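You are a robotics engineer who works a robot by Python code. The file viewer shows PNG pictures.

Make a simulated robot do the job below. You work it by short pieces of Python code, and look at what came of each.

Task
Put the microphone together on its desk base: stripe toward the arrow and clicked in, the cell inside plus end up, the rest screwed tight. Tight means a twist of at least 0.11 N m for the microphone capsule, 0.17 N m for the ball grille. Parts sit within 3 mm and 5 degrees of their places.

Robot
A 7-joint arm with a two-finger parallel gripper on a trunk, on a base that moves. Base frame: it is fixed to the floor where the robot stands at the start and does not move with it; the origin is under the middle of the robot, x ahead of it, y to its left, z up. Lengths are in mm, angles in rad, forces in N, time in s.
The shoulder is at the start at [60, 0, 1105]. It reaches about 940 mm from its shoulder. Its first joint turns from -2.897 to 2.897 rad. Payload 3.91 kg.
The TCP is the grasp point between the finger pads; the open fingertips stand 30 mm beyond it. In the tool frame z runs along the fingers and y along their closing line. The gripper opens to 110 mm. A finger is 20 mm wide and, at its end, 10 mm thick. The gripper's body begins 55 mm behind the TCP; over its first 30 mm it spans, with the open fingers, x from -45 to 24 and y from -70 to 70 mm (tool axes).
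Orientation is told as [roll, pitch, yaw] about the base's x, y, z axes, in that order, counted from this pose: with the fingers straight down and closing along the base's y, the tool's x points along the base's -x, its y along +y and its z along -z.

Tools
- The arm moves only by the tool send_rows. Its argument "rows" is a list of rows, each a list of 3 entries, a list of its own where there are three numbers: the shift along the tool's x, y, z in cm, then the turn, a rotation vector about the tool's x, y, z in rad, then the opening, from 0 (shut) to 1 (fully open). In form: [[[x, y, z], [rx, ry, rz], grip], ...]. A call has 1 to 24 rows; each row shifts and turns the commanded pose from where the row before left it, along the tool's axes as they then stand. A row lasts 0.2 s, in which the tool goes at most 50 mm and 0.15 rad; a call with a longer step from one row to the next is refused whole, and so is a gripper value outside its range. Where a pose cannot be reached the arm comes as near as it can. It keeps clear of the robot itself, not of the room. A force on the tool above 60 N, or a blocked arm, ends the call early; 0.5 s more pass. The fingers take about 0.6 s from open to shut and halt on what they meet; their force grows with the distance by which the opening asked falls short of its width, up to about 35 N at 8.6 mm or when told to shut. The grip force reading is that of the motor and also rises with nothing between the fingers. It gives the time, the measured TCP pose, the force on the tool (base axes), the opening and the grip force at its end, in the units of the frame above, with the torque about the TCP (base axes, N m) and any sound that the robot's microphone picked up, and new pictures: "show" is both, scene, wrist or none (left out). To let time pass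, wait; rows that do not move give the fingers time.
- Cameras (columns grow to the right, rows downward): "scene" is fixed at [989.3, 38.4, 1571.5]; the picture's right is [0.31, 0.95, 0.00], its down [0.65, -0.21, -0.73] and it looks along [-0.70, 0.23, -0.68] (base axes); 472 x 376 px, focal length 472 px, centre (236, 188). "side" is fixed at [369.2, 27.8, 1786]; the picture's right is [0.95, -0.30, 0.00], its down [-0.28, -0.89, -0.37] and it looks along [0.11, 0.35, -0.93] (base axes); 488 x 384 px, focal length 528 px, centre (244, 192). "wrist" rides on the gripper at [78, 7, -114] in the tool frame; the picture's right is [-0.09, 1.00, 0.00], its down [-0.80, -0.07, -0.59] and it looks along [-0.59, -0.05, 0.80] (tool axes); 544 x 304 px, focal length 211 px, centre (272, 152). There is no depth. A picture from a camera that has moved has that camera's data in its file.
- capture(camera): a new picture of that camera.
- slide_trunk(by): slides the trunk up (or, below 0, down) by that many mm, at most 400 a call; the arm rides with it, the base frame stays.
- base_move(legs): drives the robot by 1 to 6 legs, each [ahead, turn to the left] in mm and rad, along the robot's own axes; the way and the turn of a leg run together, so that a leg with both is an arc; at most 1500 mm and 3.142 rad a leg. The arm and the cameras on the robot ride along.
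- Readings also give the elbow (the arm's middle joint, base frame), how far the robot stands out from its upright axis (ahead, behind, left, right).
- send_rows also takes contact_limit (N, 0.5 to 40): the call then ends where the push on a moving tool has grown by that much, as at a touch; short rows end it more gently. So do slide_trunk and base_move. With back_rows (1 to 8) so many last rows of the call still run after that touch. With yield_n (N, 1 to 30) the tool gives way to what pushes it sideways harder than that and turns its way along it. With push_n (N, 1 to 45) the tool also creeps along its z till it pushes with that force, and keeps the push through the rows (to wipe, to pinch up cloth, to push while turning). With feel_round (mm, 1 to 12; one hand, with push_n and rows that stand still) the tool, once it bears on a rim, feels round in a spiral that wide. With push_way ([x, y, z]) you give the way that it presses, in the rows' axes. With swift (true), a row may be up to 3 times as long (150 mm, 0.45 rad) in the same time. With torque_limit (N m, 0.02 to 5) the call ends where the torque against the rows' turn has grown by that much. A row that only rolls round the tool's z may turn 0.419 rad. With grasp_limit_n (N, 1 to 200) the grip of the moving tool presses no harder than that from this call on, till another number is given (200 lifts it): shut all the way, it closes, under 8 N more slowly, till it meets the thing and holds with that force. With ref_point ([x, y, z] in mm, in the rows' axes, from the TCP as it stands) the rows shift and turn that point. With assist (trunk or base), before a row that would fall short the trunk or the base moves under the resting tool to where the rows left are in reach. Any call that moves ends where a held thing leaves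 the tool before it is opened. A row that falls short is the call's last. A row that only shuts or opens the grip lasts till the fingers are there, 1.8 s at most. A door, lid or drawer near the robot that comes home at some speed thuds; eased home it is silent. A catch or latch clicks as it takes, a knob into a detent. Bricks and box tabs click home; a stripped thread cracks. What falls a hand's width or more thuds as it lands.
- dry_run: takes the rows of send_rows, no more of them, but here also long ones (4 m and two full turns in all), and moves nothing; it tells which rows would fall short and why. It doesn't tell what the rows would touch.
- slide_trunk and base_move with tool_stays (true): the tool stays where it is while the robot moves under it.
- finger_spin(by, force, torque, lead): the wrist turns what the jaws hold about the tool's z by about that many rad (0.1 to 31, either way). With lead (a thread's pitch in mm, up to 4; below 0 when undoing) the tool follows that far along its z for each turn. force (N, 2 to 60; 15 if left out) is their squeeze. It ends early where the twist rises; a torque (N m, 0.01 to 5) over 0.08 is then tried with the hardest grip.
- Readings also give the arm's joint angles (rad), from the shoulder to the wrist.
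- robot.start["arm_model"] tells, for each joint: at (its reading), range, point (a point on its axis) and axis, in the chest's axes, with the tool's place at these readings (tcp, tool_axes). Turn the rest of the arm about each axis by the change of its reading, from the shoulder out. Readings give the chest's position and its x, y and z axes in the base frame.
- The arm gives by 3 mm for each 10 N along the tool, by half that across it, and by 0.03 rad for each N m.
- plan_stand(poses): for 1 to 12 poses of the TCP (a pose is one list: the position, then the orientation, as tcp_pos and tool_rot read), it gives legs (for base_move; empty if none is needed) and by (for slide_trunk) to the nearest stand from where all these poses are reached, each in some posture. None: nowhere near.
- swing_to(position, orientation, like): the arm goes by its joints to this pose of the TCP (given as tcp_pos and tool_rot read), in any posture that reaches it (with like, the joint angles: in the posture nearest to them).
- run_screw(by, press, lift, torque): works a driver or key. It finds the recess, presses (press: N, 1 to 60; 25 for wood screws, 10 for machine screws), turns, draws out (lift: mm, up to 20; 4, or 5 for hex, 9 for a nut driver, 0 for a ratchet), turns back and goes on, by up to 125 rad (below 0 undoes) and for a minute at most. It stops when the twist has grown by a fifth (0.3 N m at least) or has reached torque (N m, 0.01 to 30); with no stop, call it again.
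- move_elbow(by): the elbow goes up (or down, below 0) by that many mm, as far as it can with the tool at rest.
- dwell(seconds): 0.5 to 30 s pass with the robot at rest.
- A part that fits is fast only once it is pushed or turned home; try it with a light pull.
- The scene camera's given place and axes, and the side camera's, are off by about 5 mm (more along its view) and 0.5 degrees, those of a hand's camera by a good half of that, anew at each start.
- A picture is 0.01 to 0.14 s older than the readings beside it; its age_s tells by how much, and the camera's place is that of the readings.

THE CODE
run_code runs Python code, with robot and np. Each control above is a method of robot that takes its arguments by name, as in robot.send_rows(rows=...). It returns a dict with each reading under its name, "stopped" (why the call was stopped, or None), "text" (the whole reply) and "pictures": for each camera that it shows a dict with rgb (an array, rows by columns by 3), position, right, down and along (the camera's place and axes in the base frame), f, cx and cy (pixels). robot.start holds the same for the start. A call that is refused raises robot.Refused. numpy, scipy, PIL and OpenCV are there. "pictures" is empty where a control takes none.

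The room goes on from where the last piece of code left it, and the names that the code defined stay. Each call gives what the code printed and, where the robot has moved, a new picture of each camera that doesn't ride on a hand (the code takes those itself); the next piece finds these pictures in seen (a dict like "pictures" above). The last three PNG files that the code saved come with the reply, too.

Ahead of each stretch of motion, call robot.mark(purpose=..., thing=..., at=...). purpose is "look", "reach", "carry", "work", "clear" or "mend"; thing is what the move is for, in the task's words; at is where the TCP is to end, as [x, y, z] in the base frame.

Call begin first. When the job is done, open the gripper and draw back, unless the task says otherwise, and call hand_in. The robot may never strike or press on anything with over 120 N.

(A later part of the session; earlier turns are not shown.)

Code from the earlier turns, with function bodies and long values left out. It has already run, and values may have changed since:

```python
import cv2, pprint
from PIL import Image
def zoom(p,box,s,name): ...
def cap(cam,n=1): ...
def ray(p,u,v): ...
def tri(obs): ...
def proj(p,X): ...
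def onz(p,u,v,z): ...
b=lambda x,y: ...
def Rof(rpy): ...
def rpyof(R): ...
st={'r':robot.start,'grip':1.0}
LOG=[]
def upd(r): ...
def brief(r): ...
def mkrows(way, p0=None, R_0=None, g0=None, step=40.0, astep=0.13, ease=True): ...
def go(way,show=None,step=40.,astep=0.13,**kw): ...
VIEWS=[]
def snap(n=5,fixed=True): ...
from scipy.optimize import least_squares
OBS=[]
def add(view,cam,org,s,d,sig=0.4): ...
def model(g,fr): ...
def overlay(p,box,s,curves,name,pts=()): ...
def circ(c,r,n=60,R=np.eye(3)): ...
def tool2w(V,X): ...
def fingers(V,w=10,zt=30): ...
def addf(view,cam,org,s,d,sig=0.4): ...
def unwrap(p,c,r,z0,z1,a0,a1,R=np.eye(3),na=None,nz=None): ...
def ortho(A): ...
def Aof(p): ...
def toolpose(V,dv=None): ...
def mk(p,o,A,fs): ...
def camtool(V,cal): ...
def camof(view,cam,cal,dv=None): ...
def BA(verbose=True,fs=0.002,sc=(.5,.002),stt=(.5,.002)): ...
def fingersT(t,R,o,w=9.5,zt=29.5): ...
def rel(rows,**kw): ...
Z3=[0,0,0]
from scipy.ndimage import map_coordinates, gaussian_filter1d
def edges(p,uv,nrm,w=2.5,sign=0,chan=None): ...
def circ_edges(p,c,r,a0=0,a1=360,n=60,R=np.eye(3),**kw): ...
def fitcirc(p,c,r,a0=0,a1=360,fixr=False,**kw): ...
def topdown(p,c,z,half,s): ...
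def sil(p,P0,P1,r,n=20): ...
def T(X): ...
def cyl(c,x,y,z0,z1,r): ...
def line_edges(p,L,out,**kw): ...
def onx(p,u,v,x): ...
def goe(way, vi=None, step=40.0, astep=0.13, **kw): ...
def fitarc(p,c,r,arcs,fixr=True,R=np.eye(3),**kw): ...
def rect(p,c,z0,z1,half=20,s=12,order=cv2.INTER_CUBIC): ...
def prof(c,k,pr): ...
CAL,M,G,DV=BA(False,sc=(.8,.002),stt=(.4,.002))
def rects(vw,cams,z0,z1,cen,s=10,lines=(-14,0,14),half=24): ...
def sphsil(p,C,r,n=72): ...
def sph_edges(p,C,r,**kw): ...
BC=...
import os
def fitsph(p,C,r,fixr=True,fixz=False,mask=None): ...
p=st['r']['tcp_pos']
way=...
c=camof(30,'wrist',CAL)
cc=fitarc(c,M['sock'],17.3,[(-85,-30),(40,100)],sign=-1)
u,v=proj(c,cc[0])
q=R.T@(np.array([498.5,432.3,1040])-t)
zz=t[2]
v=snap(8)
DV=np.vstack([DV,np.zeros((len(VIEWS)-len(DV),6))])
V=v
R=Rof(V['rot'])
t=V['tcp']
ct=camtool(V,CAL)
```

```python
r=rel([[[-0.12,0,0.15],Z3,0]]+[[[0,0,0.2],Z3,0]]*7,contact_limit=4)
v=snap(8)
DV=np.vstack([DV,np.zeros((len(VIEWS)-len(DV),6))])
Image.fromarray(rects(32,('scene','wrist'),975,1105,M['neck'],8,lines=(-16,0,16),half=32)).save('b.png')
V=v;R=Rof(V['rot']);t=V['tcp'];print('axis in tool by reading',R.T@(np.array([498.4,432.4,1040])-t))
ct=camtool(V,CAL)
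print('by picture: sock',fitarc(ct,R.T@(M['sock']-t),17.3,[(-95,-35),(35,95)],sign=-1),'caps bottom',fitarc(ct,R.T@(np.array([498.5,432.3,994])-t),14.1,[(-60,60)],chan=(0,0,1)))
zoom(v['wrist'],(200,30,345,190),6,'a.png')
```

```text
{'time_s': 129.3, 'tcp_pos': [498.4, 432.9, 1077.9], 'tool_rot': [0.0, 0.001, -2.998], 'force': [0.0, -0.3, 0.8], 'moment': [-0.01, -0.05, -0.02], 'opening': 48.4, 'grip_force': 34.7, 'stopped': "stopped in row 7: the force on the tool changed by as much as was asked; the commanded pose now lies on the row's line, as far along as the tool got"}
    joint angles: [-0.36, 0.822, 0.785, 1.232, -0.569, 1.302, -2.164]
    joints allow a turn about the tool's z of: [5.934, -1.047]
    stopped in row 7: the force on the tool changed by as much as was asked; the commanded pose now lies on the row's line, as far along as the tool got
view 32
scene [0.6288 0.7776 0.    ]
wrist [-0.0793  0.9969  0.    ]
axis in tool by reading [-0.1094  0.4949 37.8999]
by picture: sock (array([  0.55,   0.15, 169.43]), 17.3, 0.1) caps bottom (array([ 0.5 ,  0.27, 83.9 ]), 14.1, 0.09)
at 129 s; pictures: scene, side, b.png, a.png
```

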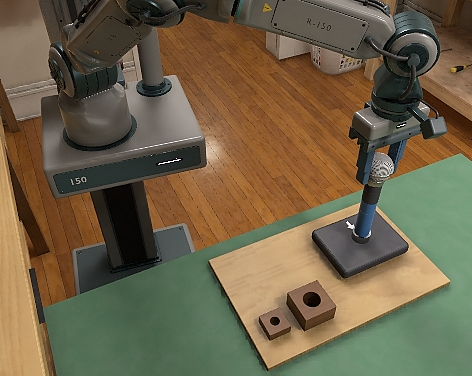

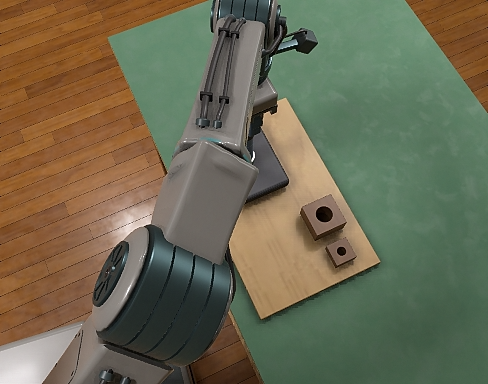

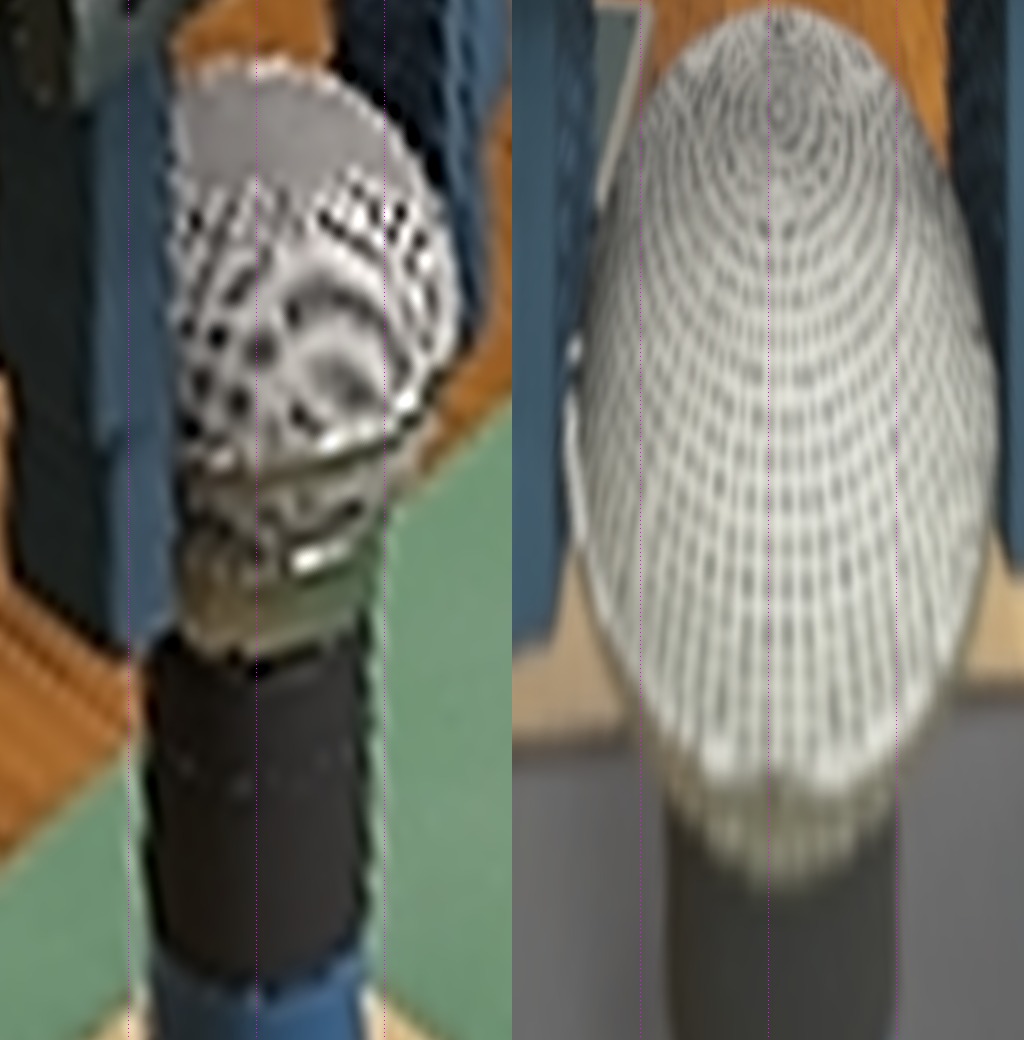

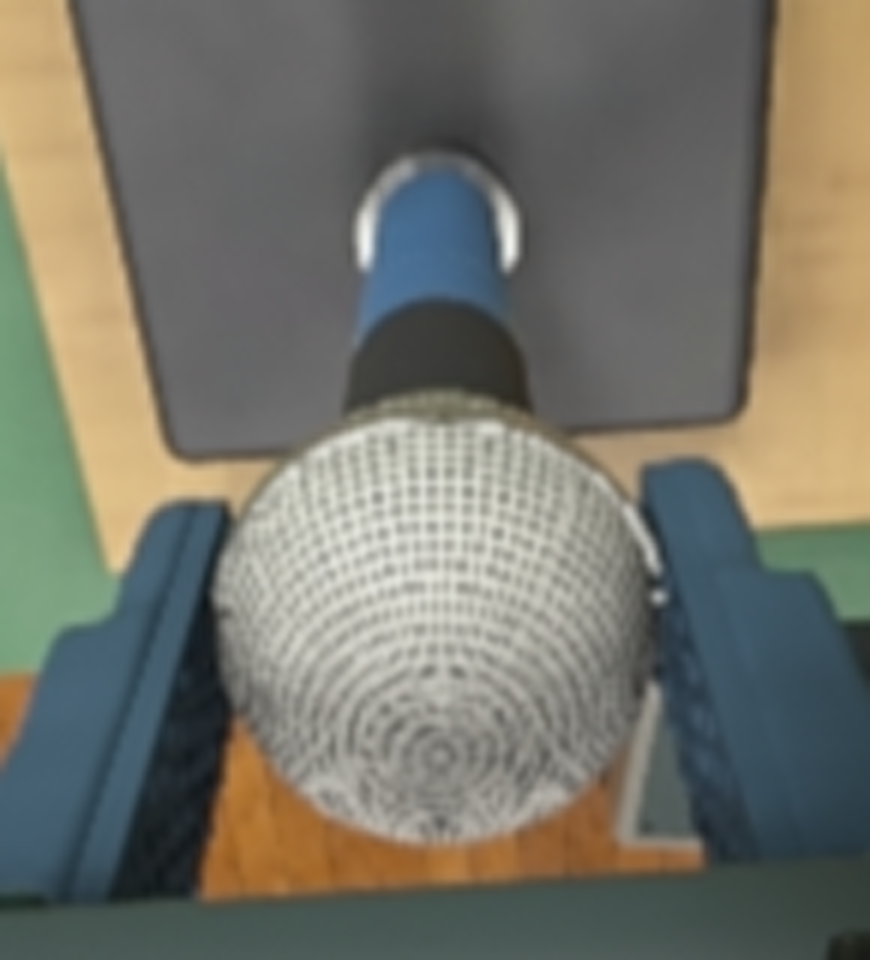

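```python
robot.mark(purpose='work',thing='ball grille',at=[498.5,432.4,1073])
r=rel([[Z3,[0,0,0.15],0]]+[[Z3,[0,0,0.3],0]]*17+[[Z3,[0,0,0.15],0]],push_n=4,torque_limit=0.12,ref_point=[0.4,0.3,40])
v=snap(6)
DV=np.vstack([DV,np.zeros((len(VIEWS)-len(DV),6))])
Image.fromarray(rects(33,('scene','side','wrist'),975,1105,M['neck'],7,lines=(-16,0,16),half=32)).save('b.png')
zoom(v['wrist'],(200,30,345,190),6,'a.png')
```

```text
{'time_s': 133.5, 'tcp_pos': [497.5, 431.2, 1075.3], 'tool_rot': [0.007, 0.003, -2.121], 'force': [0.1, -0.7, 3.0], 'moment': [0.0, 0.03, 0.04], 'opening': 48.4, 'grip_force': 34.8, 'stopped': None}
    joint angles: [-1.002, 0.728, -0.387, 1.239, 0.265, 1.22, 2.737]
    joints allow a turn about the tool's z of: [0.524, -6.283]
view 33
scene [0.6288 0.7776 0.    ]
side [ 0.9511 -0.3089  0.    ]
wrist [-0.8069  0.5907  0.    ]
at 134 s; pictures: scene, side, b.png, a.png
```

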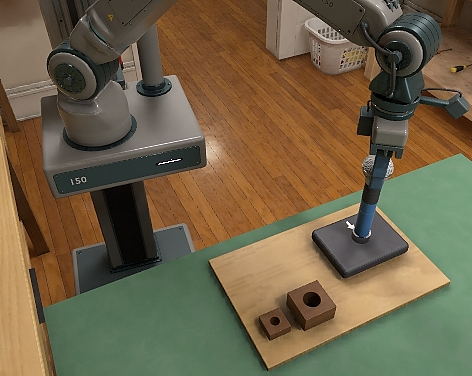

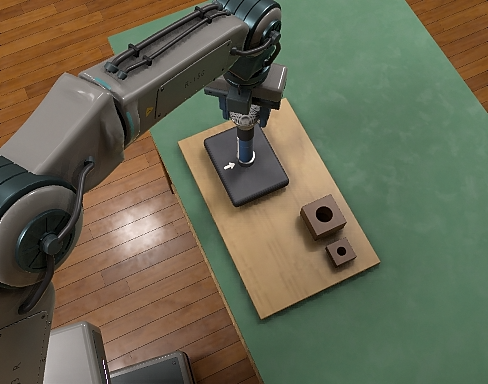

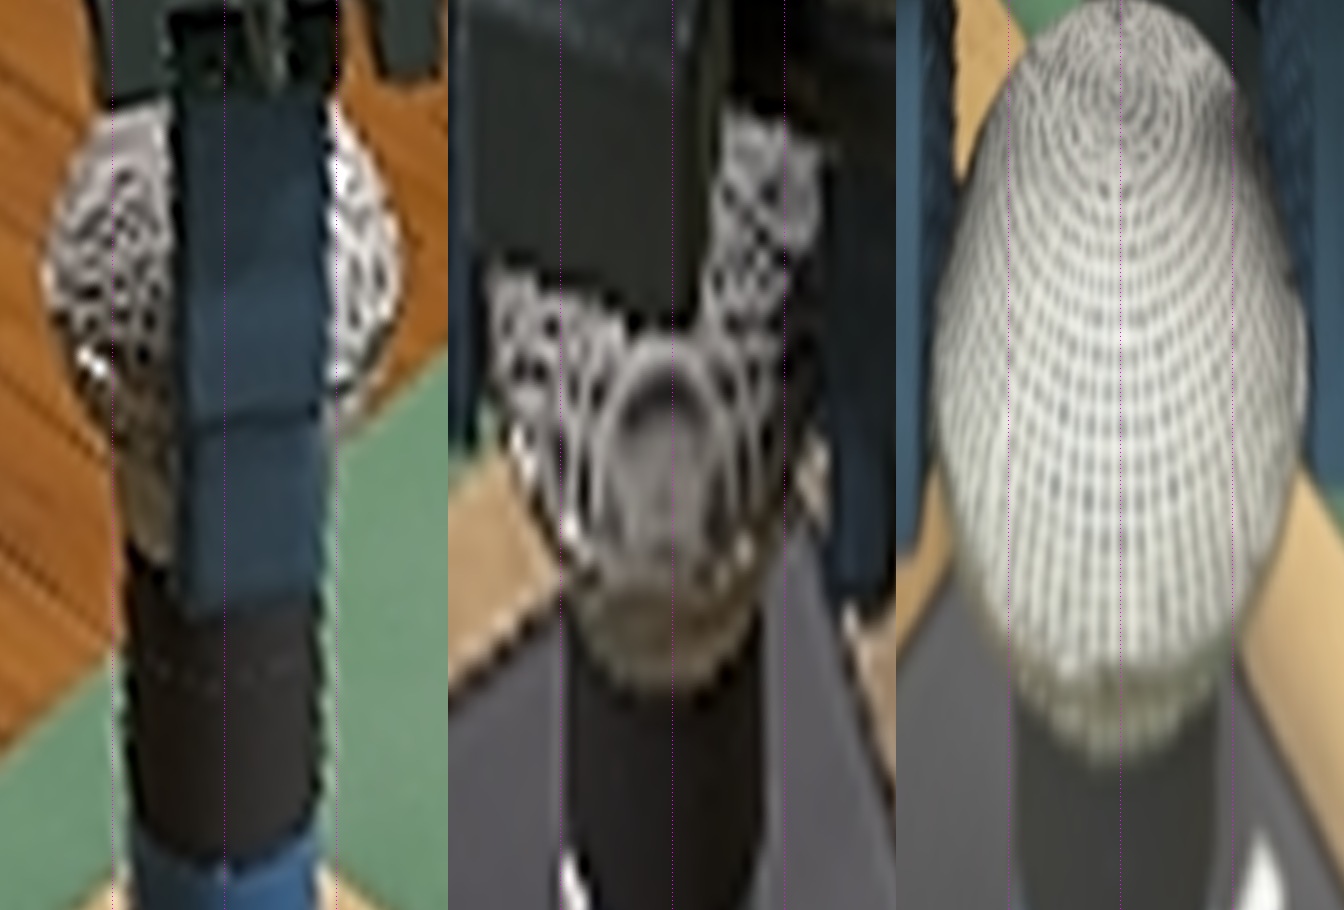

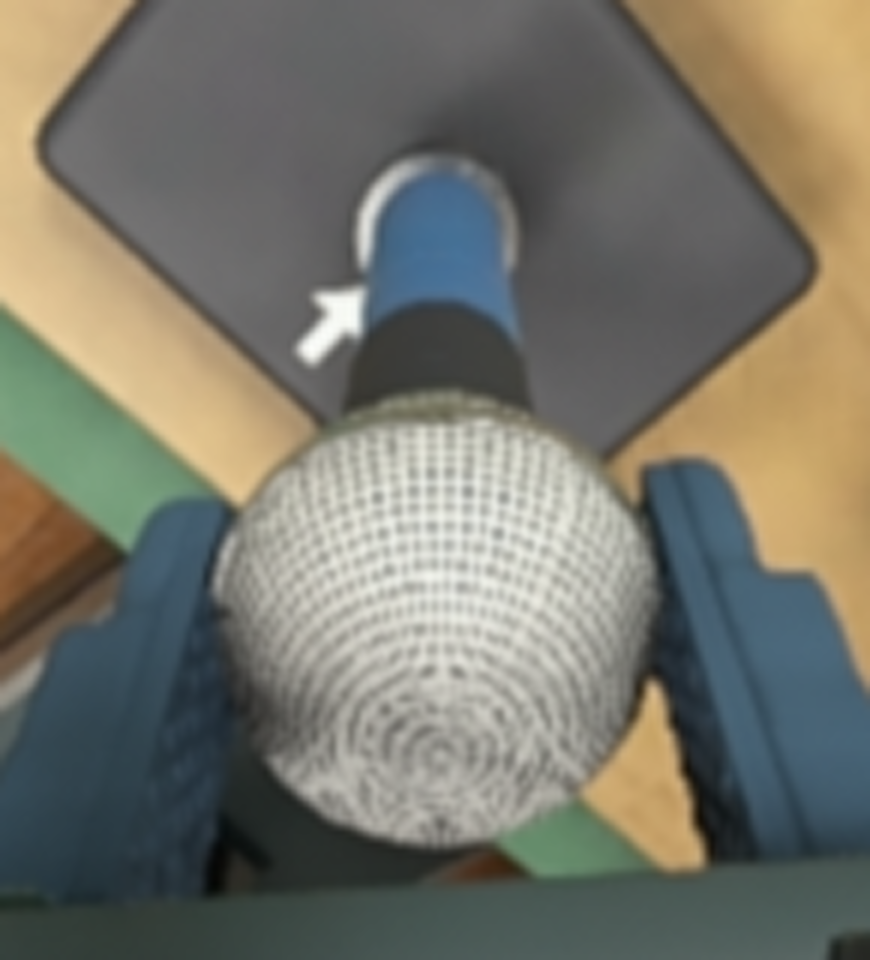

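```python
r=upd(robot.finger_spin(by=20,force=9,torque=0.23,lead=1.5)); brief(r)
v=snap(6)
DV=np.vstack([DV,np.zeros((len(VIEWS)-len(DV),6))])
Image.fromarray(rects(34,('scene','side','wrist'),975,1105,M['neck'],7,lines=(-16,0,16),half=32)).save('b.png')
zoom(v['wrist'],(200,30,345,190),6,'a.png')
```

```text
{'time_s': 198.9, 'tcp_pos': [496.1, 431.9, 1074.0], 'tool_rot': [0.007, 0.006, 0.992], 'force': [1.1, -0.5, 1.0], 'moment': [0.01, 0.04, -0.01], 'opening': 74.0, 'grip_force': 0.0, 'stopped': 'the twist at the wrist rose to the torque asked for'}
    mean force: [0.14, -0.05, 0.35]
    joint angles: [-0.616, 0.717, 0.279, 1.237, -0.188, 1.216, -0.096]
    fingers rolled: 13.317
    strokes: 7
    stopped: the twist at the wrist rose to the torque asked for
view 34
scene [0.6288 0.7776 0.    ]
side [ 0.9511 -0.3089  0.    ]
wrist [ 0.7881 -0.6156  0.    ]
at 199 s; pictures: scene, side, b.png, a.png
```

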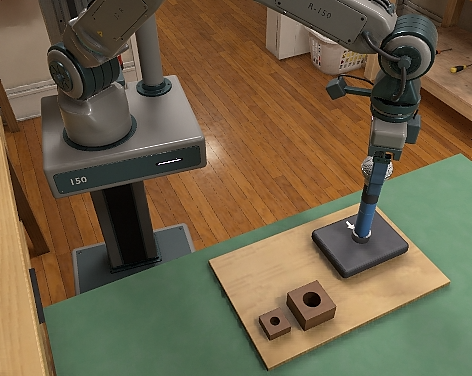

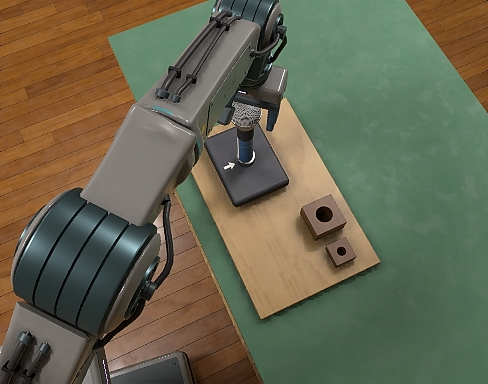

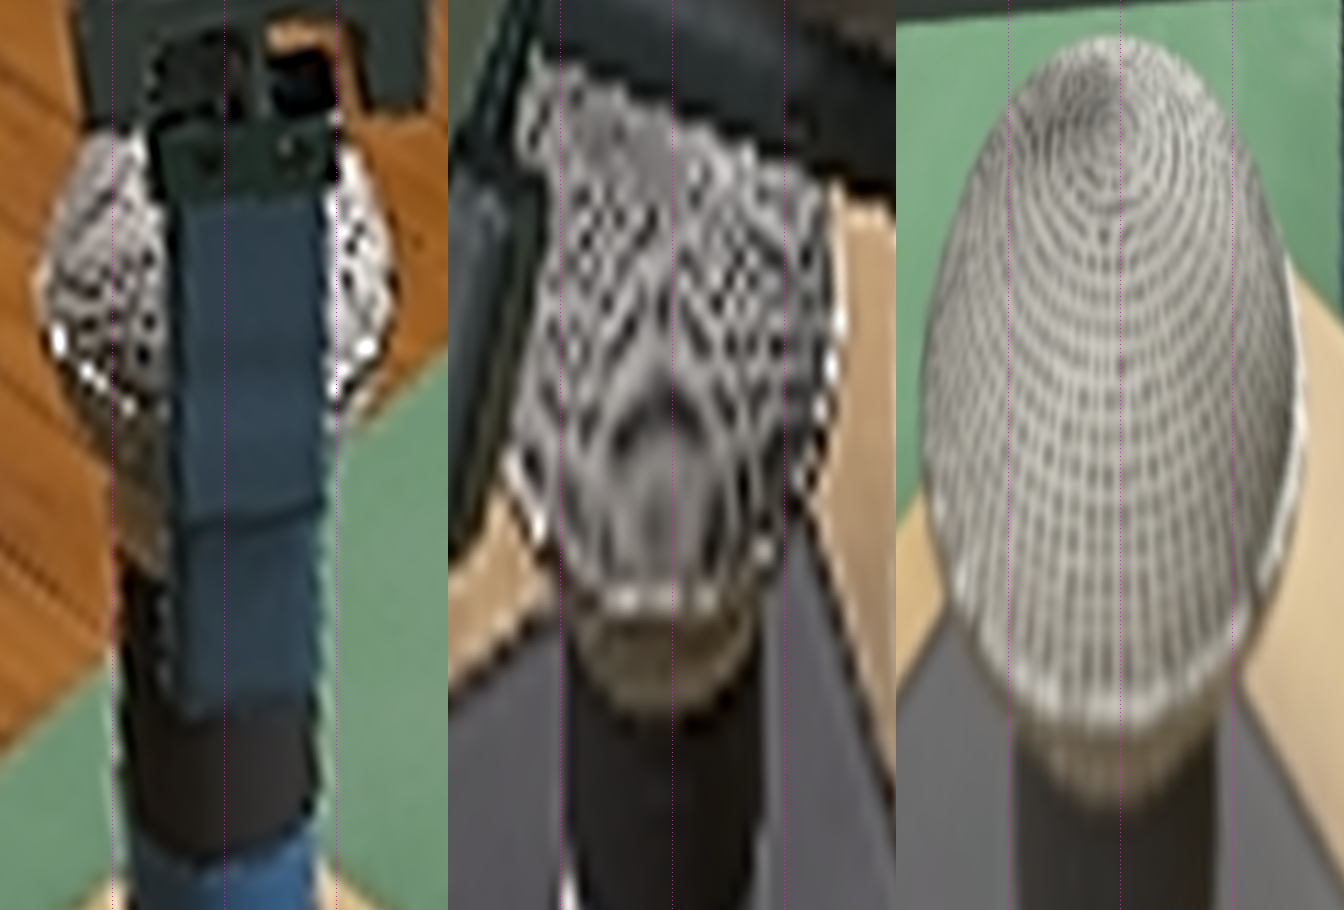

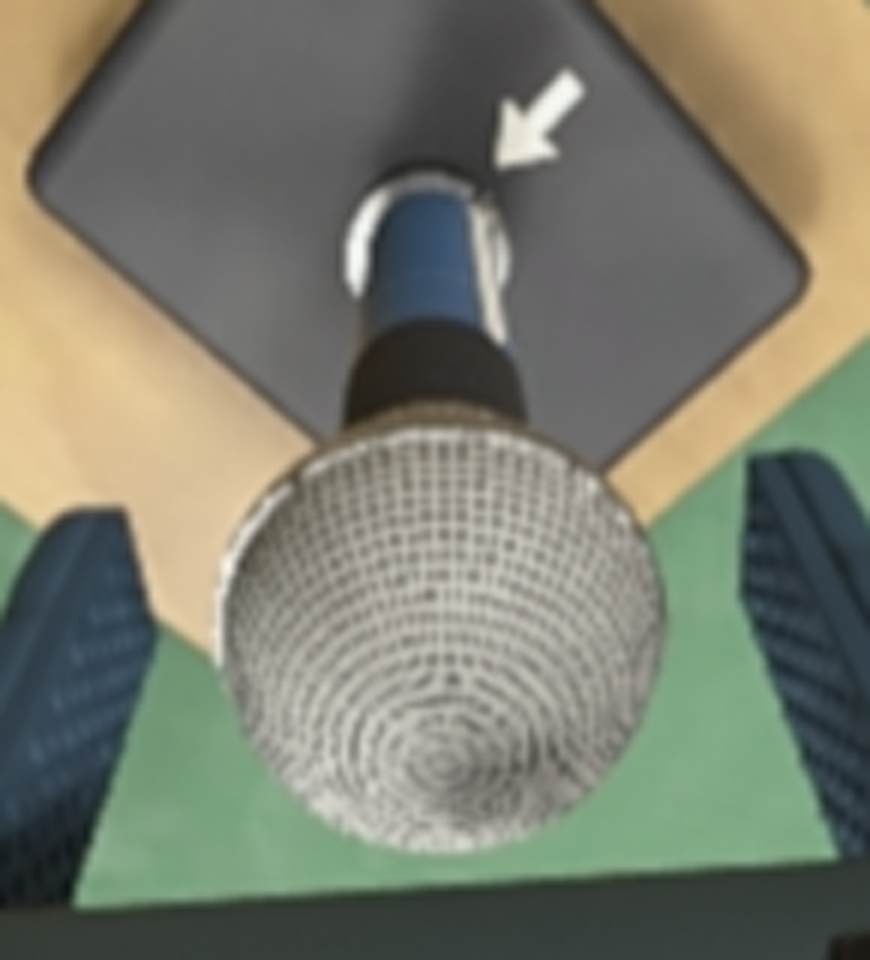

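```python
V=VIEWS[34];R=Rof(V['rot']);t=V['tcp'];ct=camtool(V,CAL)
s1=fitarc(ct,R.T@(M['sock']-t),17.3,[(-100,-10),(0,25)],sign=-1);s2=fitarc(ct,R.T@(np.array([498.5,432.3,994])-t),14.1,[(-60,40)],chan=(0,0,1));print(s1,s2)
for zp in(1085,1086.7,1088,1090): print(zp,onz(ct,200+446/6,30+764/6,t[2]-zp).round(2))
ax=lambda z:s1[0]+(s2[0]-s1[0])*(z-s1[0][2])/(s2[0][2]-s1[0][2]);print('axis at pole',ax(-13))
print('sphere',fitsph(ct,(0,0,13),24.7,True,False,mask=lambda e:e[:,1]>140))
print('grip ref',fitsph(camtool(VIEWS[28],CAL),(-1,-1,20.5),24.7,True,False,mask=lambda e:e[:,1]>135), 'height above board',912.3-20.5-862.5)
for cam in('scene','side'):
    c=camof(34,cam,CAL); print(cam,fitarc(c,M['sock'],17.3,[(-130,-90),(0,50)] if cam=='scene' else [(200,340)],sign=-1), fitarc(camof(11,cam,CAL),M['sock'],17.3,[(-130,-90),(0,50)] if cam=='scene' else [(200,340)],sign=-1))
print([ (l['time_s'],[x for x in l['text'].split('\n') if 'heard' in x]) for l in LOG if 'heard' in l['text']])
a_=VIEWS[27]['side']['rgb'][100:215,195:300];b_=V['side']['rgb'][100:215,195:300]
Image.fromarray(cv2.resize(np.hstack([a_,b_]),None,fx=7,fy=7,interpolation=cv2.INTER_CUBIC)).save('a.png')
```

```text
(array([ -2.38,  -2.26, 165.5 ]), 17.3, 0.13) (array([-0.99, -0.55, 79.97]), 14.1, 0.14)
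1085 [ -2.74   0.66 -11.  ]
1086.7 [ -1.43   0.76 -12.7 ]
1088 [ -0.43   0.84 -14.  ]
1090 [  1.11   0.96 -16.  ]
axis at pole [  0.5209   1.3087 -13.    ]
Traceback (most recent call last):
  File "code56", line 6, in <module>
    print('sphere',fitsph(ct,(0,0,13),24.7,True,False,mask=lambda e:e[:,1]>140))
                   ~~~~~~^^^^^^^^^^^^^^^^^^^^^^^^^^^^^^^^^^^^^^^^^^^^^^^^^^^^^^
  File "code46", line 18, in fitsph
    s=least_squares(f,np.r_[C,r],loss='cauchy',f_scale=.3);C=np.r_[s.x[:2],C[2]] if fixz else s.x[:3]; r=r if fixr else s.x[3]
  File "code46", line 17, in <lambda>
    f=lambda x:np.linalg.norm(np.cross((np.r_[x[:2],C[2]] if fixz else x[:3])-O,Dd),axis=1)-(r if fixr else x[3])
                              ~~~~~~~~^^^^^^^^^^^^^^^^^^^^^^^^^^^^^^^^^^^^^^^^^^^^^
ValueError: incompatible dimensions for cross product
(dimension must be 2 or 3)
at 199 s; pictures: none, as the robot has not moved
```

```python
st['grip']=0.67
robot.mark(purpose='clear',thing='ball grille',at=[440,340,1170])
p=st['r']['tcp_pos']
way=[((p[0]+1,p[1],1100),(0,0,0.99),0.75,26),((p[0],p[1]-2,1140),(0,0,0.95),0.9),((440,340,1170),(0,0,0.6),1.0)]
print(robot.dry_run(rows=mkrows(way))['text'])
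r=go(way)
v=snap(6)
DV=np.vstack([DV,np.zeros((len(VIEWS)-len(DV),6))])
k=(498.5,432.3)
c=camof(35,'scene',CAL)
overlay(c,(335,140,410,255),9,[sphsil(c,np.array([k[0],k[1],1061.4]),25.2),circ((k[0],k[1],1032.1),16),circ((k[0],k[1],993.6),14.1),circ(M['sock'],17.3)],'a.png')
zoom(v['scene'],(335,140,410,255),9,'b.png')
zoom(v['wrist'],(0,0,544,304),2.5,'c.png')
```

```text
every row is in reach
{'time_s': 201.4, 'tcp_pos': [437.6, 340.0, 1173.7], 'tool_rot': [0.0, -0.005, 0.6], 'force': [0.6, 0.3, -0.9], 'moment': [0.03, 0.0, -0.03], 'opening': 109.8, 'grip_force': 0.1, 'stopped': None}
    joint angles: [-0.564, 0.346, 0.222, 1.545, -0.08, 1.255, 0.199]
    joints allow a turn about the tool's z of: [2.967, -4.014]
view 35
at 201 s; pictures: scene, side, a.png, b.png, c.png
```

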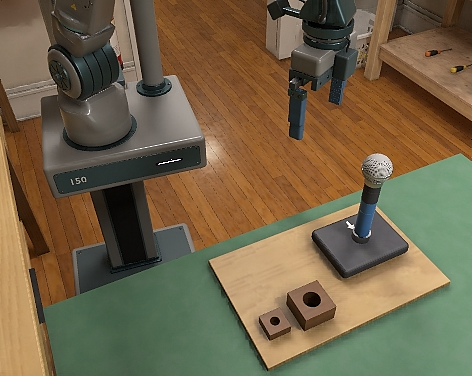

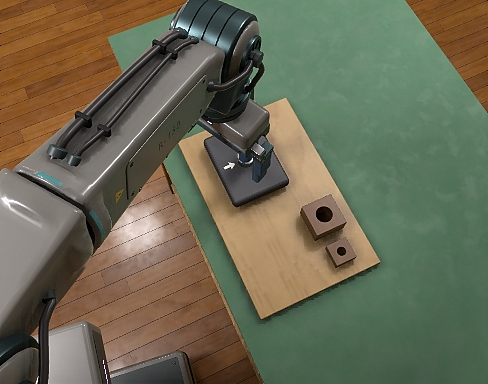

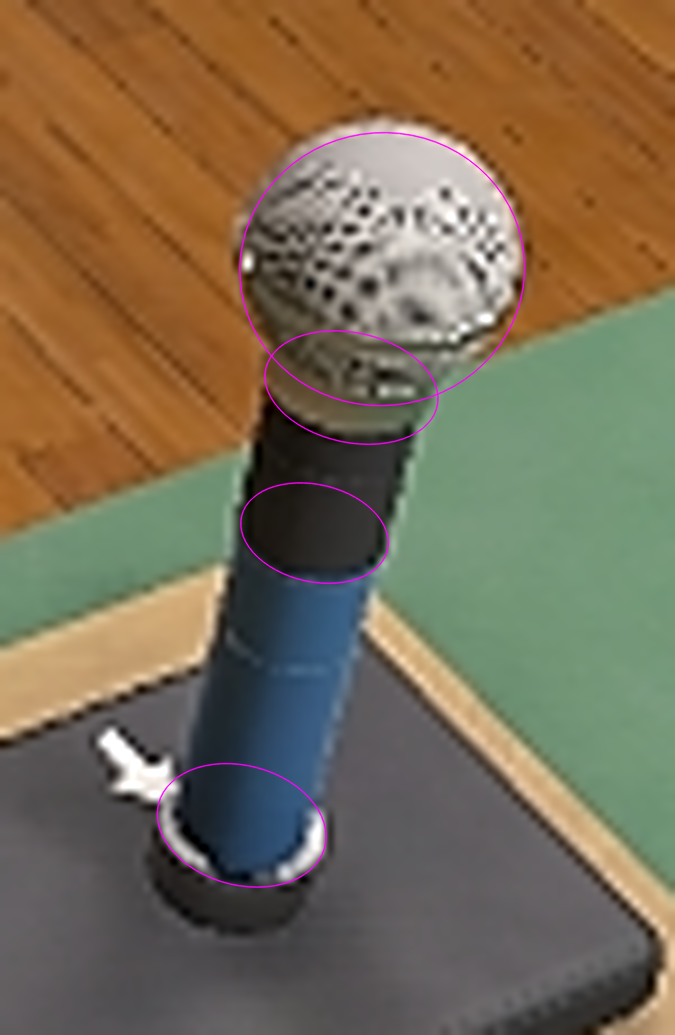

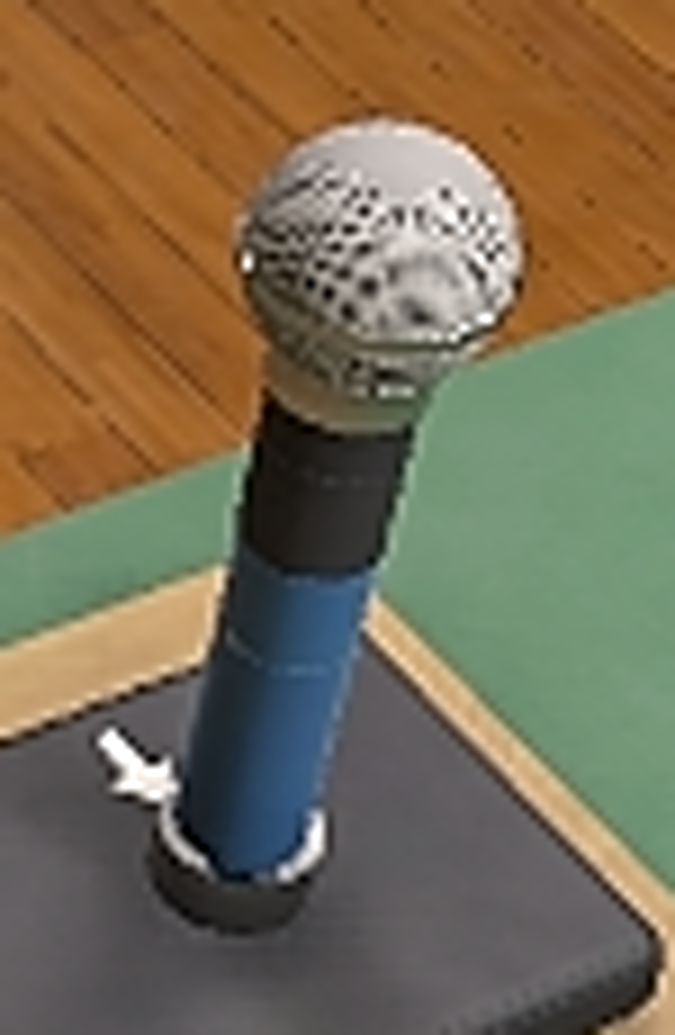

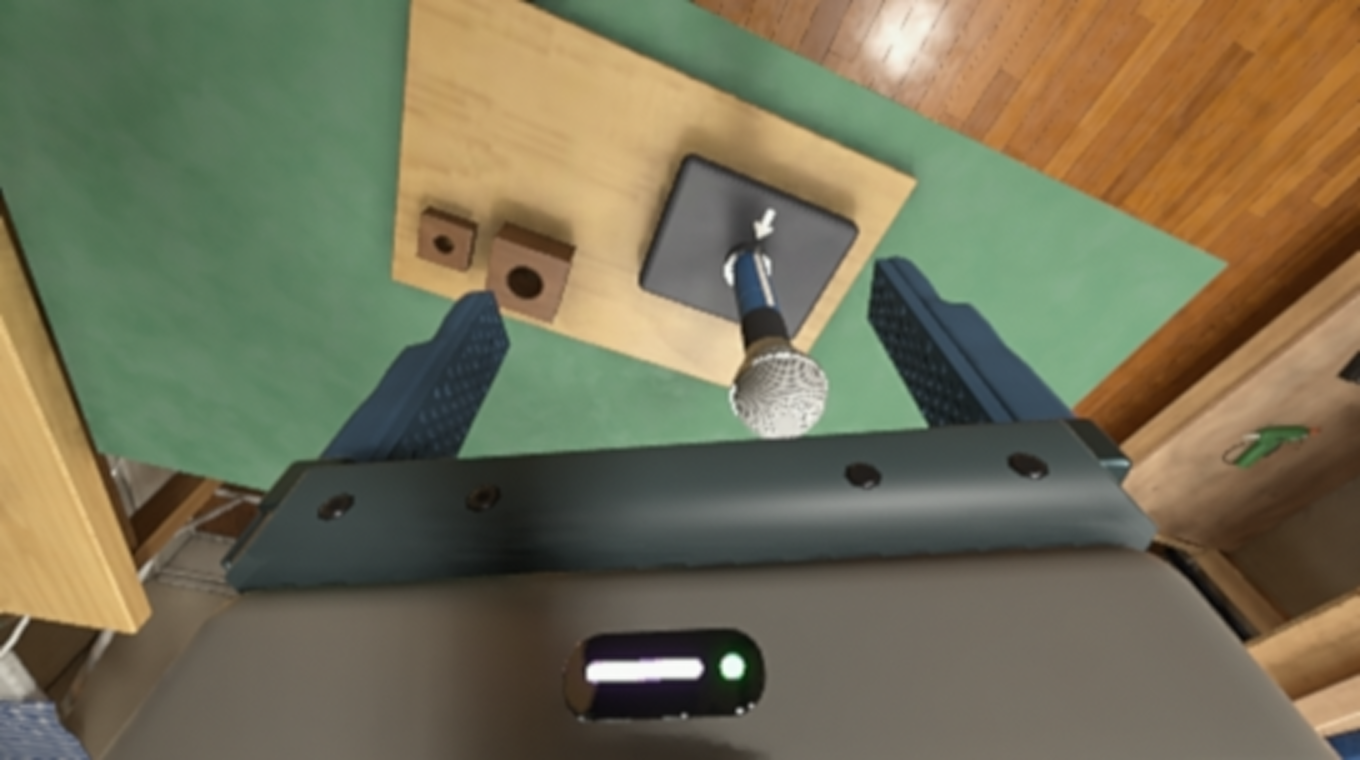

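```python
cw=camof(35,'wrist',CAL);cs=camof(35,'scene',CAL)
sw=fitarc(cw,M['sock'],17.3,[(100,170),(210,310)],sign=-1);print('socket',sw,M['sock'])
cw=dict(cw);cw['position']=cw['position']+(M['sock']-sw[0])
def dome(cams,C,r):
    C=np.array(C,float)
    for it in range(4):
        rays=[]
        for p in cams:
            S=sphsil(p,C,r);e,g=sph_edges(p,C,r,chan=(0,0,-1),w=3)
            for X,(u,v),gg in zip(S,e,g):
                if X[2]>C[2]+3 and gg>5: rays.append(ray(p,u,v))
        O=np.array([x[0] for x in rays]);Dd=np.array([x[1] for x in rays])
        s=least_squares(lambda x:np.linalg.norm(np.cross(x[:3]-O,Dd),axis=1)-x[3],np.r_[C,r],loss='cauchy',f_scale=.4);C,r=s.x[:3],s.x[3]
    return C.round(2),round(r,2),len(rays)
D1=dome([cw,cs],(498,432.3,1062),25);print('now',D1)
print('on board',dome([camof(0,'scene',CAL),camof(0,'wrist',CAL,DV[0]),camof(3,'wrist',CAL,DV[3]),camof(2,'wrist',CAL,DV[2])],BC,25),G['bz'])
out=[]
for c in(camof(27,'scene',CAL),cs,cw):
    im,a,z,e=rect(c,M['neck'],880,1110,half=32,s=5);im=im.copy();im[::3,160]=(255,0,255);out.append(im)
Image.fromarray(np.hstack(out)).save('a.png')
im,A,Z=unwrap(cw,(498.5,432.4,0),14.2,912,990,150,270)
for z in(920,935,950,970):
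    row=im[np.argmin(abs(Z-z))][:,0].astype(float); m=(A>165)&(A<215); w=np.clip(row[m]-(row[m].max()+np.median(row))/2,0,None); print('stripe',z,round((w*A[m]).sum()/w.sum(),1))
print([(l['time_s'],[x for x in l['text'].split('\n') if 'heard' in x]) for l in LOG if 'heard' in l['text']])
```

```text
socket (array([496.92, 432.47, 908.47]), 17.3, 1.0) [498.5992 432.4798 908.4665]
now (array([ 497.49,  431.95, 1062.94]), np.float64(25.54), 66)
on board (array([495.67, 265.52, 891.73]), np.float64(24.49), 128) 862.6967493086349
stripe 920 182.6
stripe 935 184.1
stripe 950 185.1
stripe 970 184.3
[(16.1, ['heard: snap'])]
at 201 s; pictures: a.png
```

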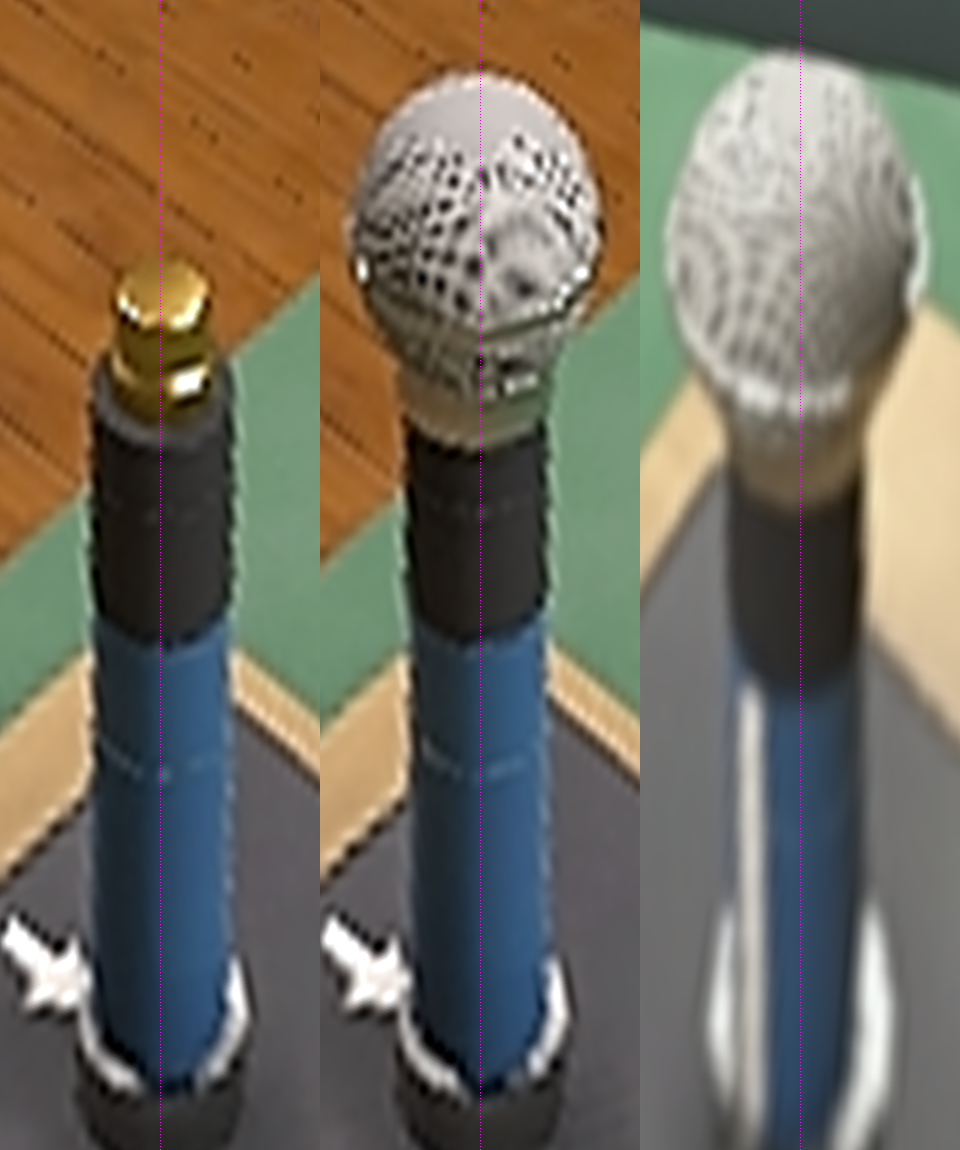

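```python
outs=[]
for vw in(10,16,25,26,34,35):
    c=camof(vw,'wrist',CAL);k=(498.5,432.4)
    im,a,z,e=rect(c,k,880,1010,half=24,s=10)
    outs.append(cv2.resize(im,None,fx=.5,fy=.8,interpolation=cv2.INTER_AREA))
    d=c['position'][:2]-k;az=np.degrees(np.arctan2(d[1],d[0]))%360;D=np.linalg.norm(d)
    res=[]
    for z0,z1 in((925,940),(940,955),(955,968)):
        pr=im[(z>z0)&(z<z1)].astype(float).mean(0)
        pr2=im[(z>z0+12)&(z<z1+12)].astype(float).mean(0)
        b=gaussian_filter1d(pr2[:,2]-pr2[:,0],4,order=1)
        iL=np.argmax(b*(a<-11)*(a>-17));iR=np.argmin(b*(a>11)*(a<17))
        m=abs(a)<12.5;L=pr[:,0];w=np.clip(L-(L[m].max()+np.median(L[m]))/2,0,None)*m
        sc=(w*a).sum()/w.sum();res.append((round(a[iL],1),round(a[iR],1),round(sc,2)))
    print(vw,round(az,1),round(D),res)
Image.fromarray(np.hstack(outs)).save('a.png')
```

```text
10 185.6 77 [(np.float64(-13.1), np.float64(13.6), np.float64(1.09)), (np.float64(-12.8), np.float64(13.7), np.float64(1.06)), (np.float64(-13.0), np.float64(13.2), np.float64(-0.56))]
16 182.0 78 [(np.float64(-14.3), np.float64(12.7), np.float64(1.04)), (np.float64(-14.2), np.float64(12.1), np.float64(0.76)), (np.float64(-14.5), np.float64(12.7), np.float64(-2.78))]
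25 148.2 74 [(np.float64(-14.7), np.float64(15.0), np.float64(10.25)), (np.float64(-14.4), np.float64(14.6), np.float64(10.16)), (np.float64(-14.9), np.float64(14.1), np.float64(10.26))]
26 159.2 78 [(np.float64(-16.3), np.float64(12.3), np.float64(6.02)), (np.float64(-16.8), np.float64(12.5), np.float64(6.96)), (np.float64(-16.9), np.float64(15.6), np.float64(11.61))]
34 232.0 77 [(np.float64(-11.0), np.float64(11.1), np.float64(-11.5)), (np.float64(-11.0), np.float64(11.2), np.float64(-11.59)), (np.float64(-16.9), np.float64(11.1), np.float64(-12.0))]
35 225.3 182 [(np.float64(-16.9), np.float64(11.1), np.float64(-10.77)), (np.float64(-16.9), np.float64(11.1), np.float64(-10.89)), (np.float64(-16.6), np.float64(17.0), np.float64(-10.95))]
at 201 s; pictures: a.png
```

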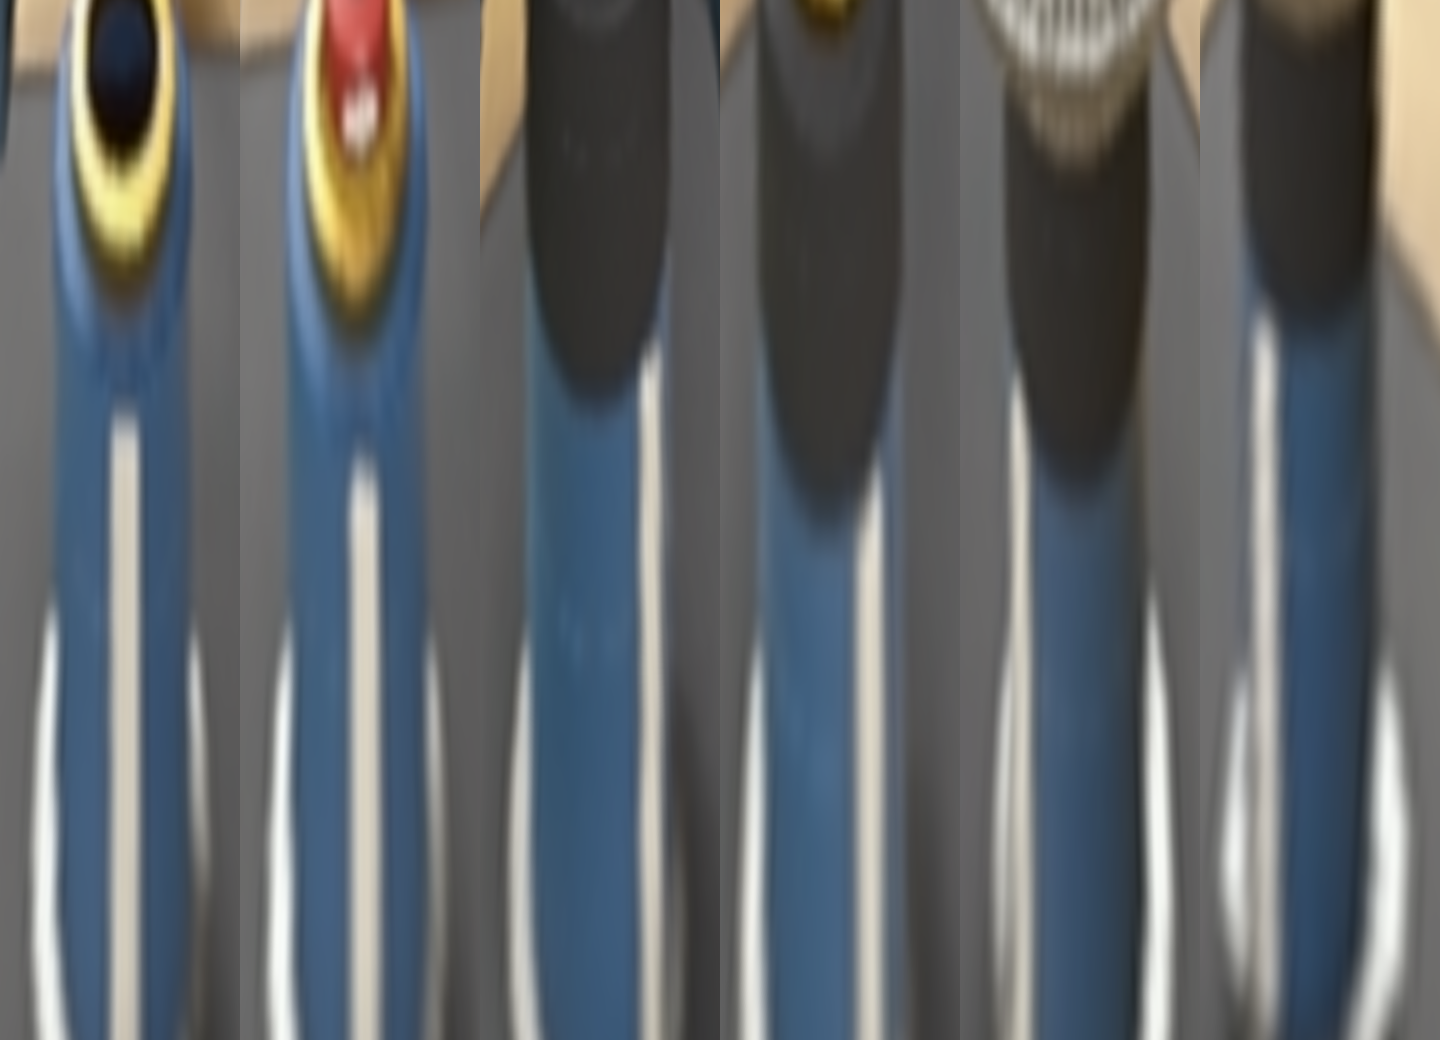

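Request:
hand_in()

```text
Handed in.
```

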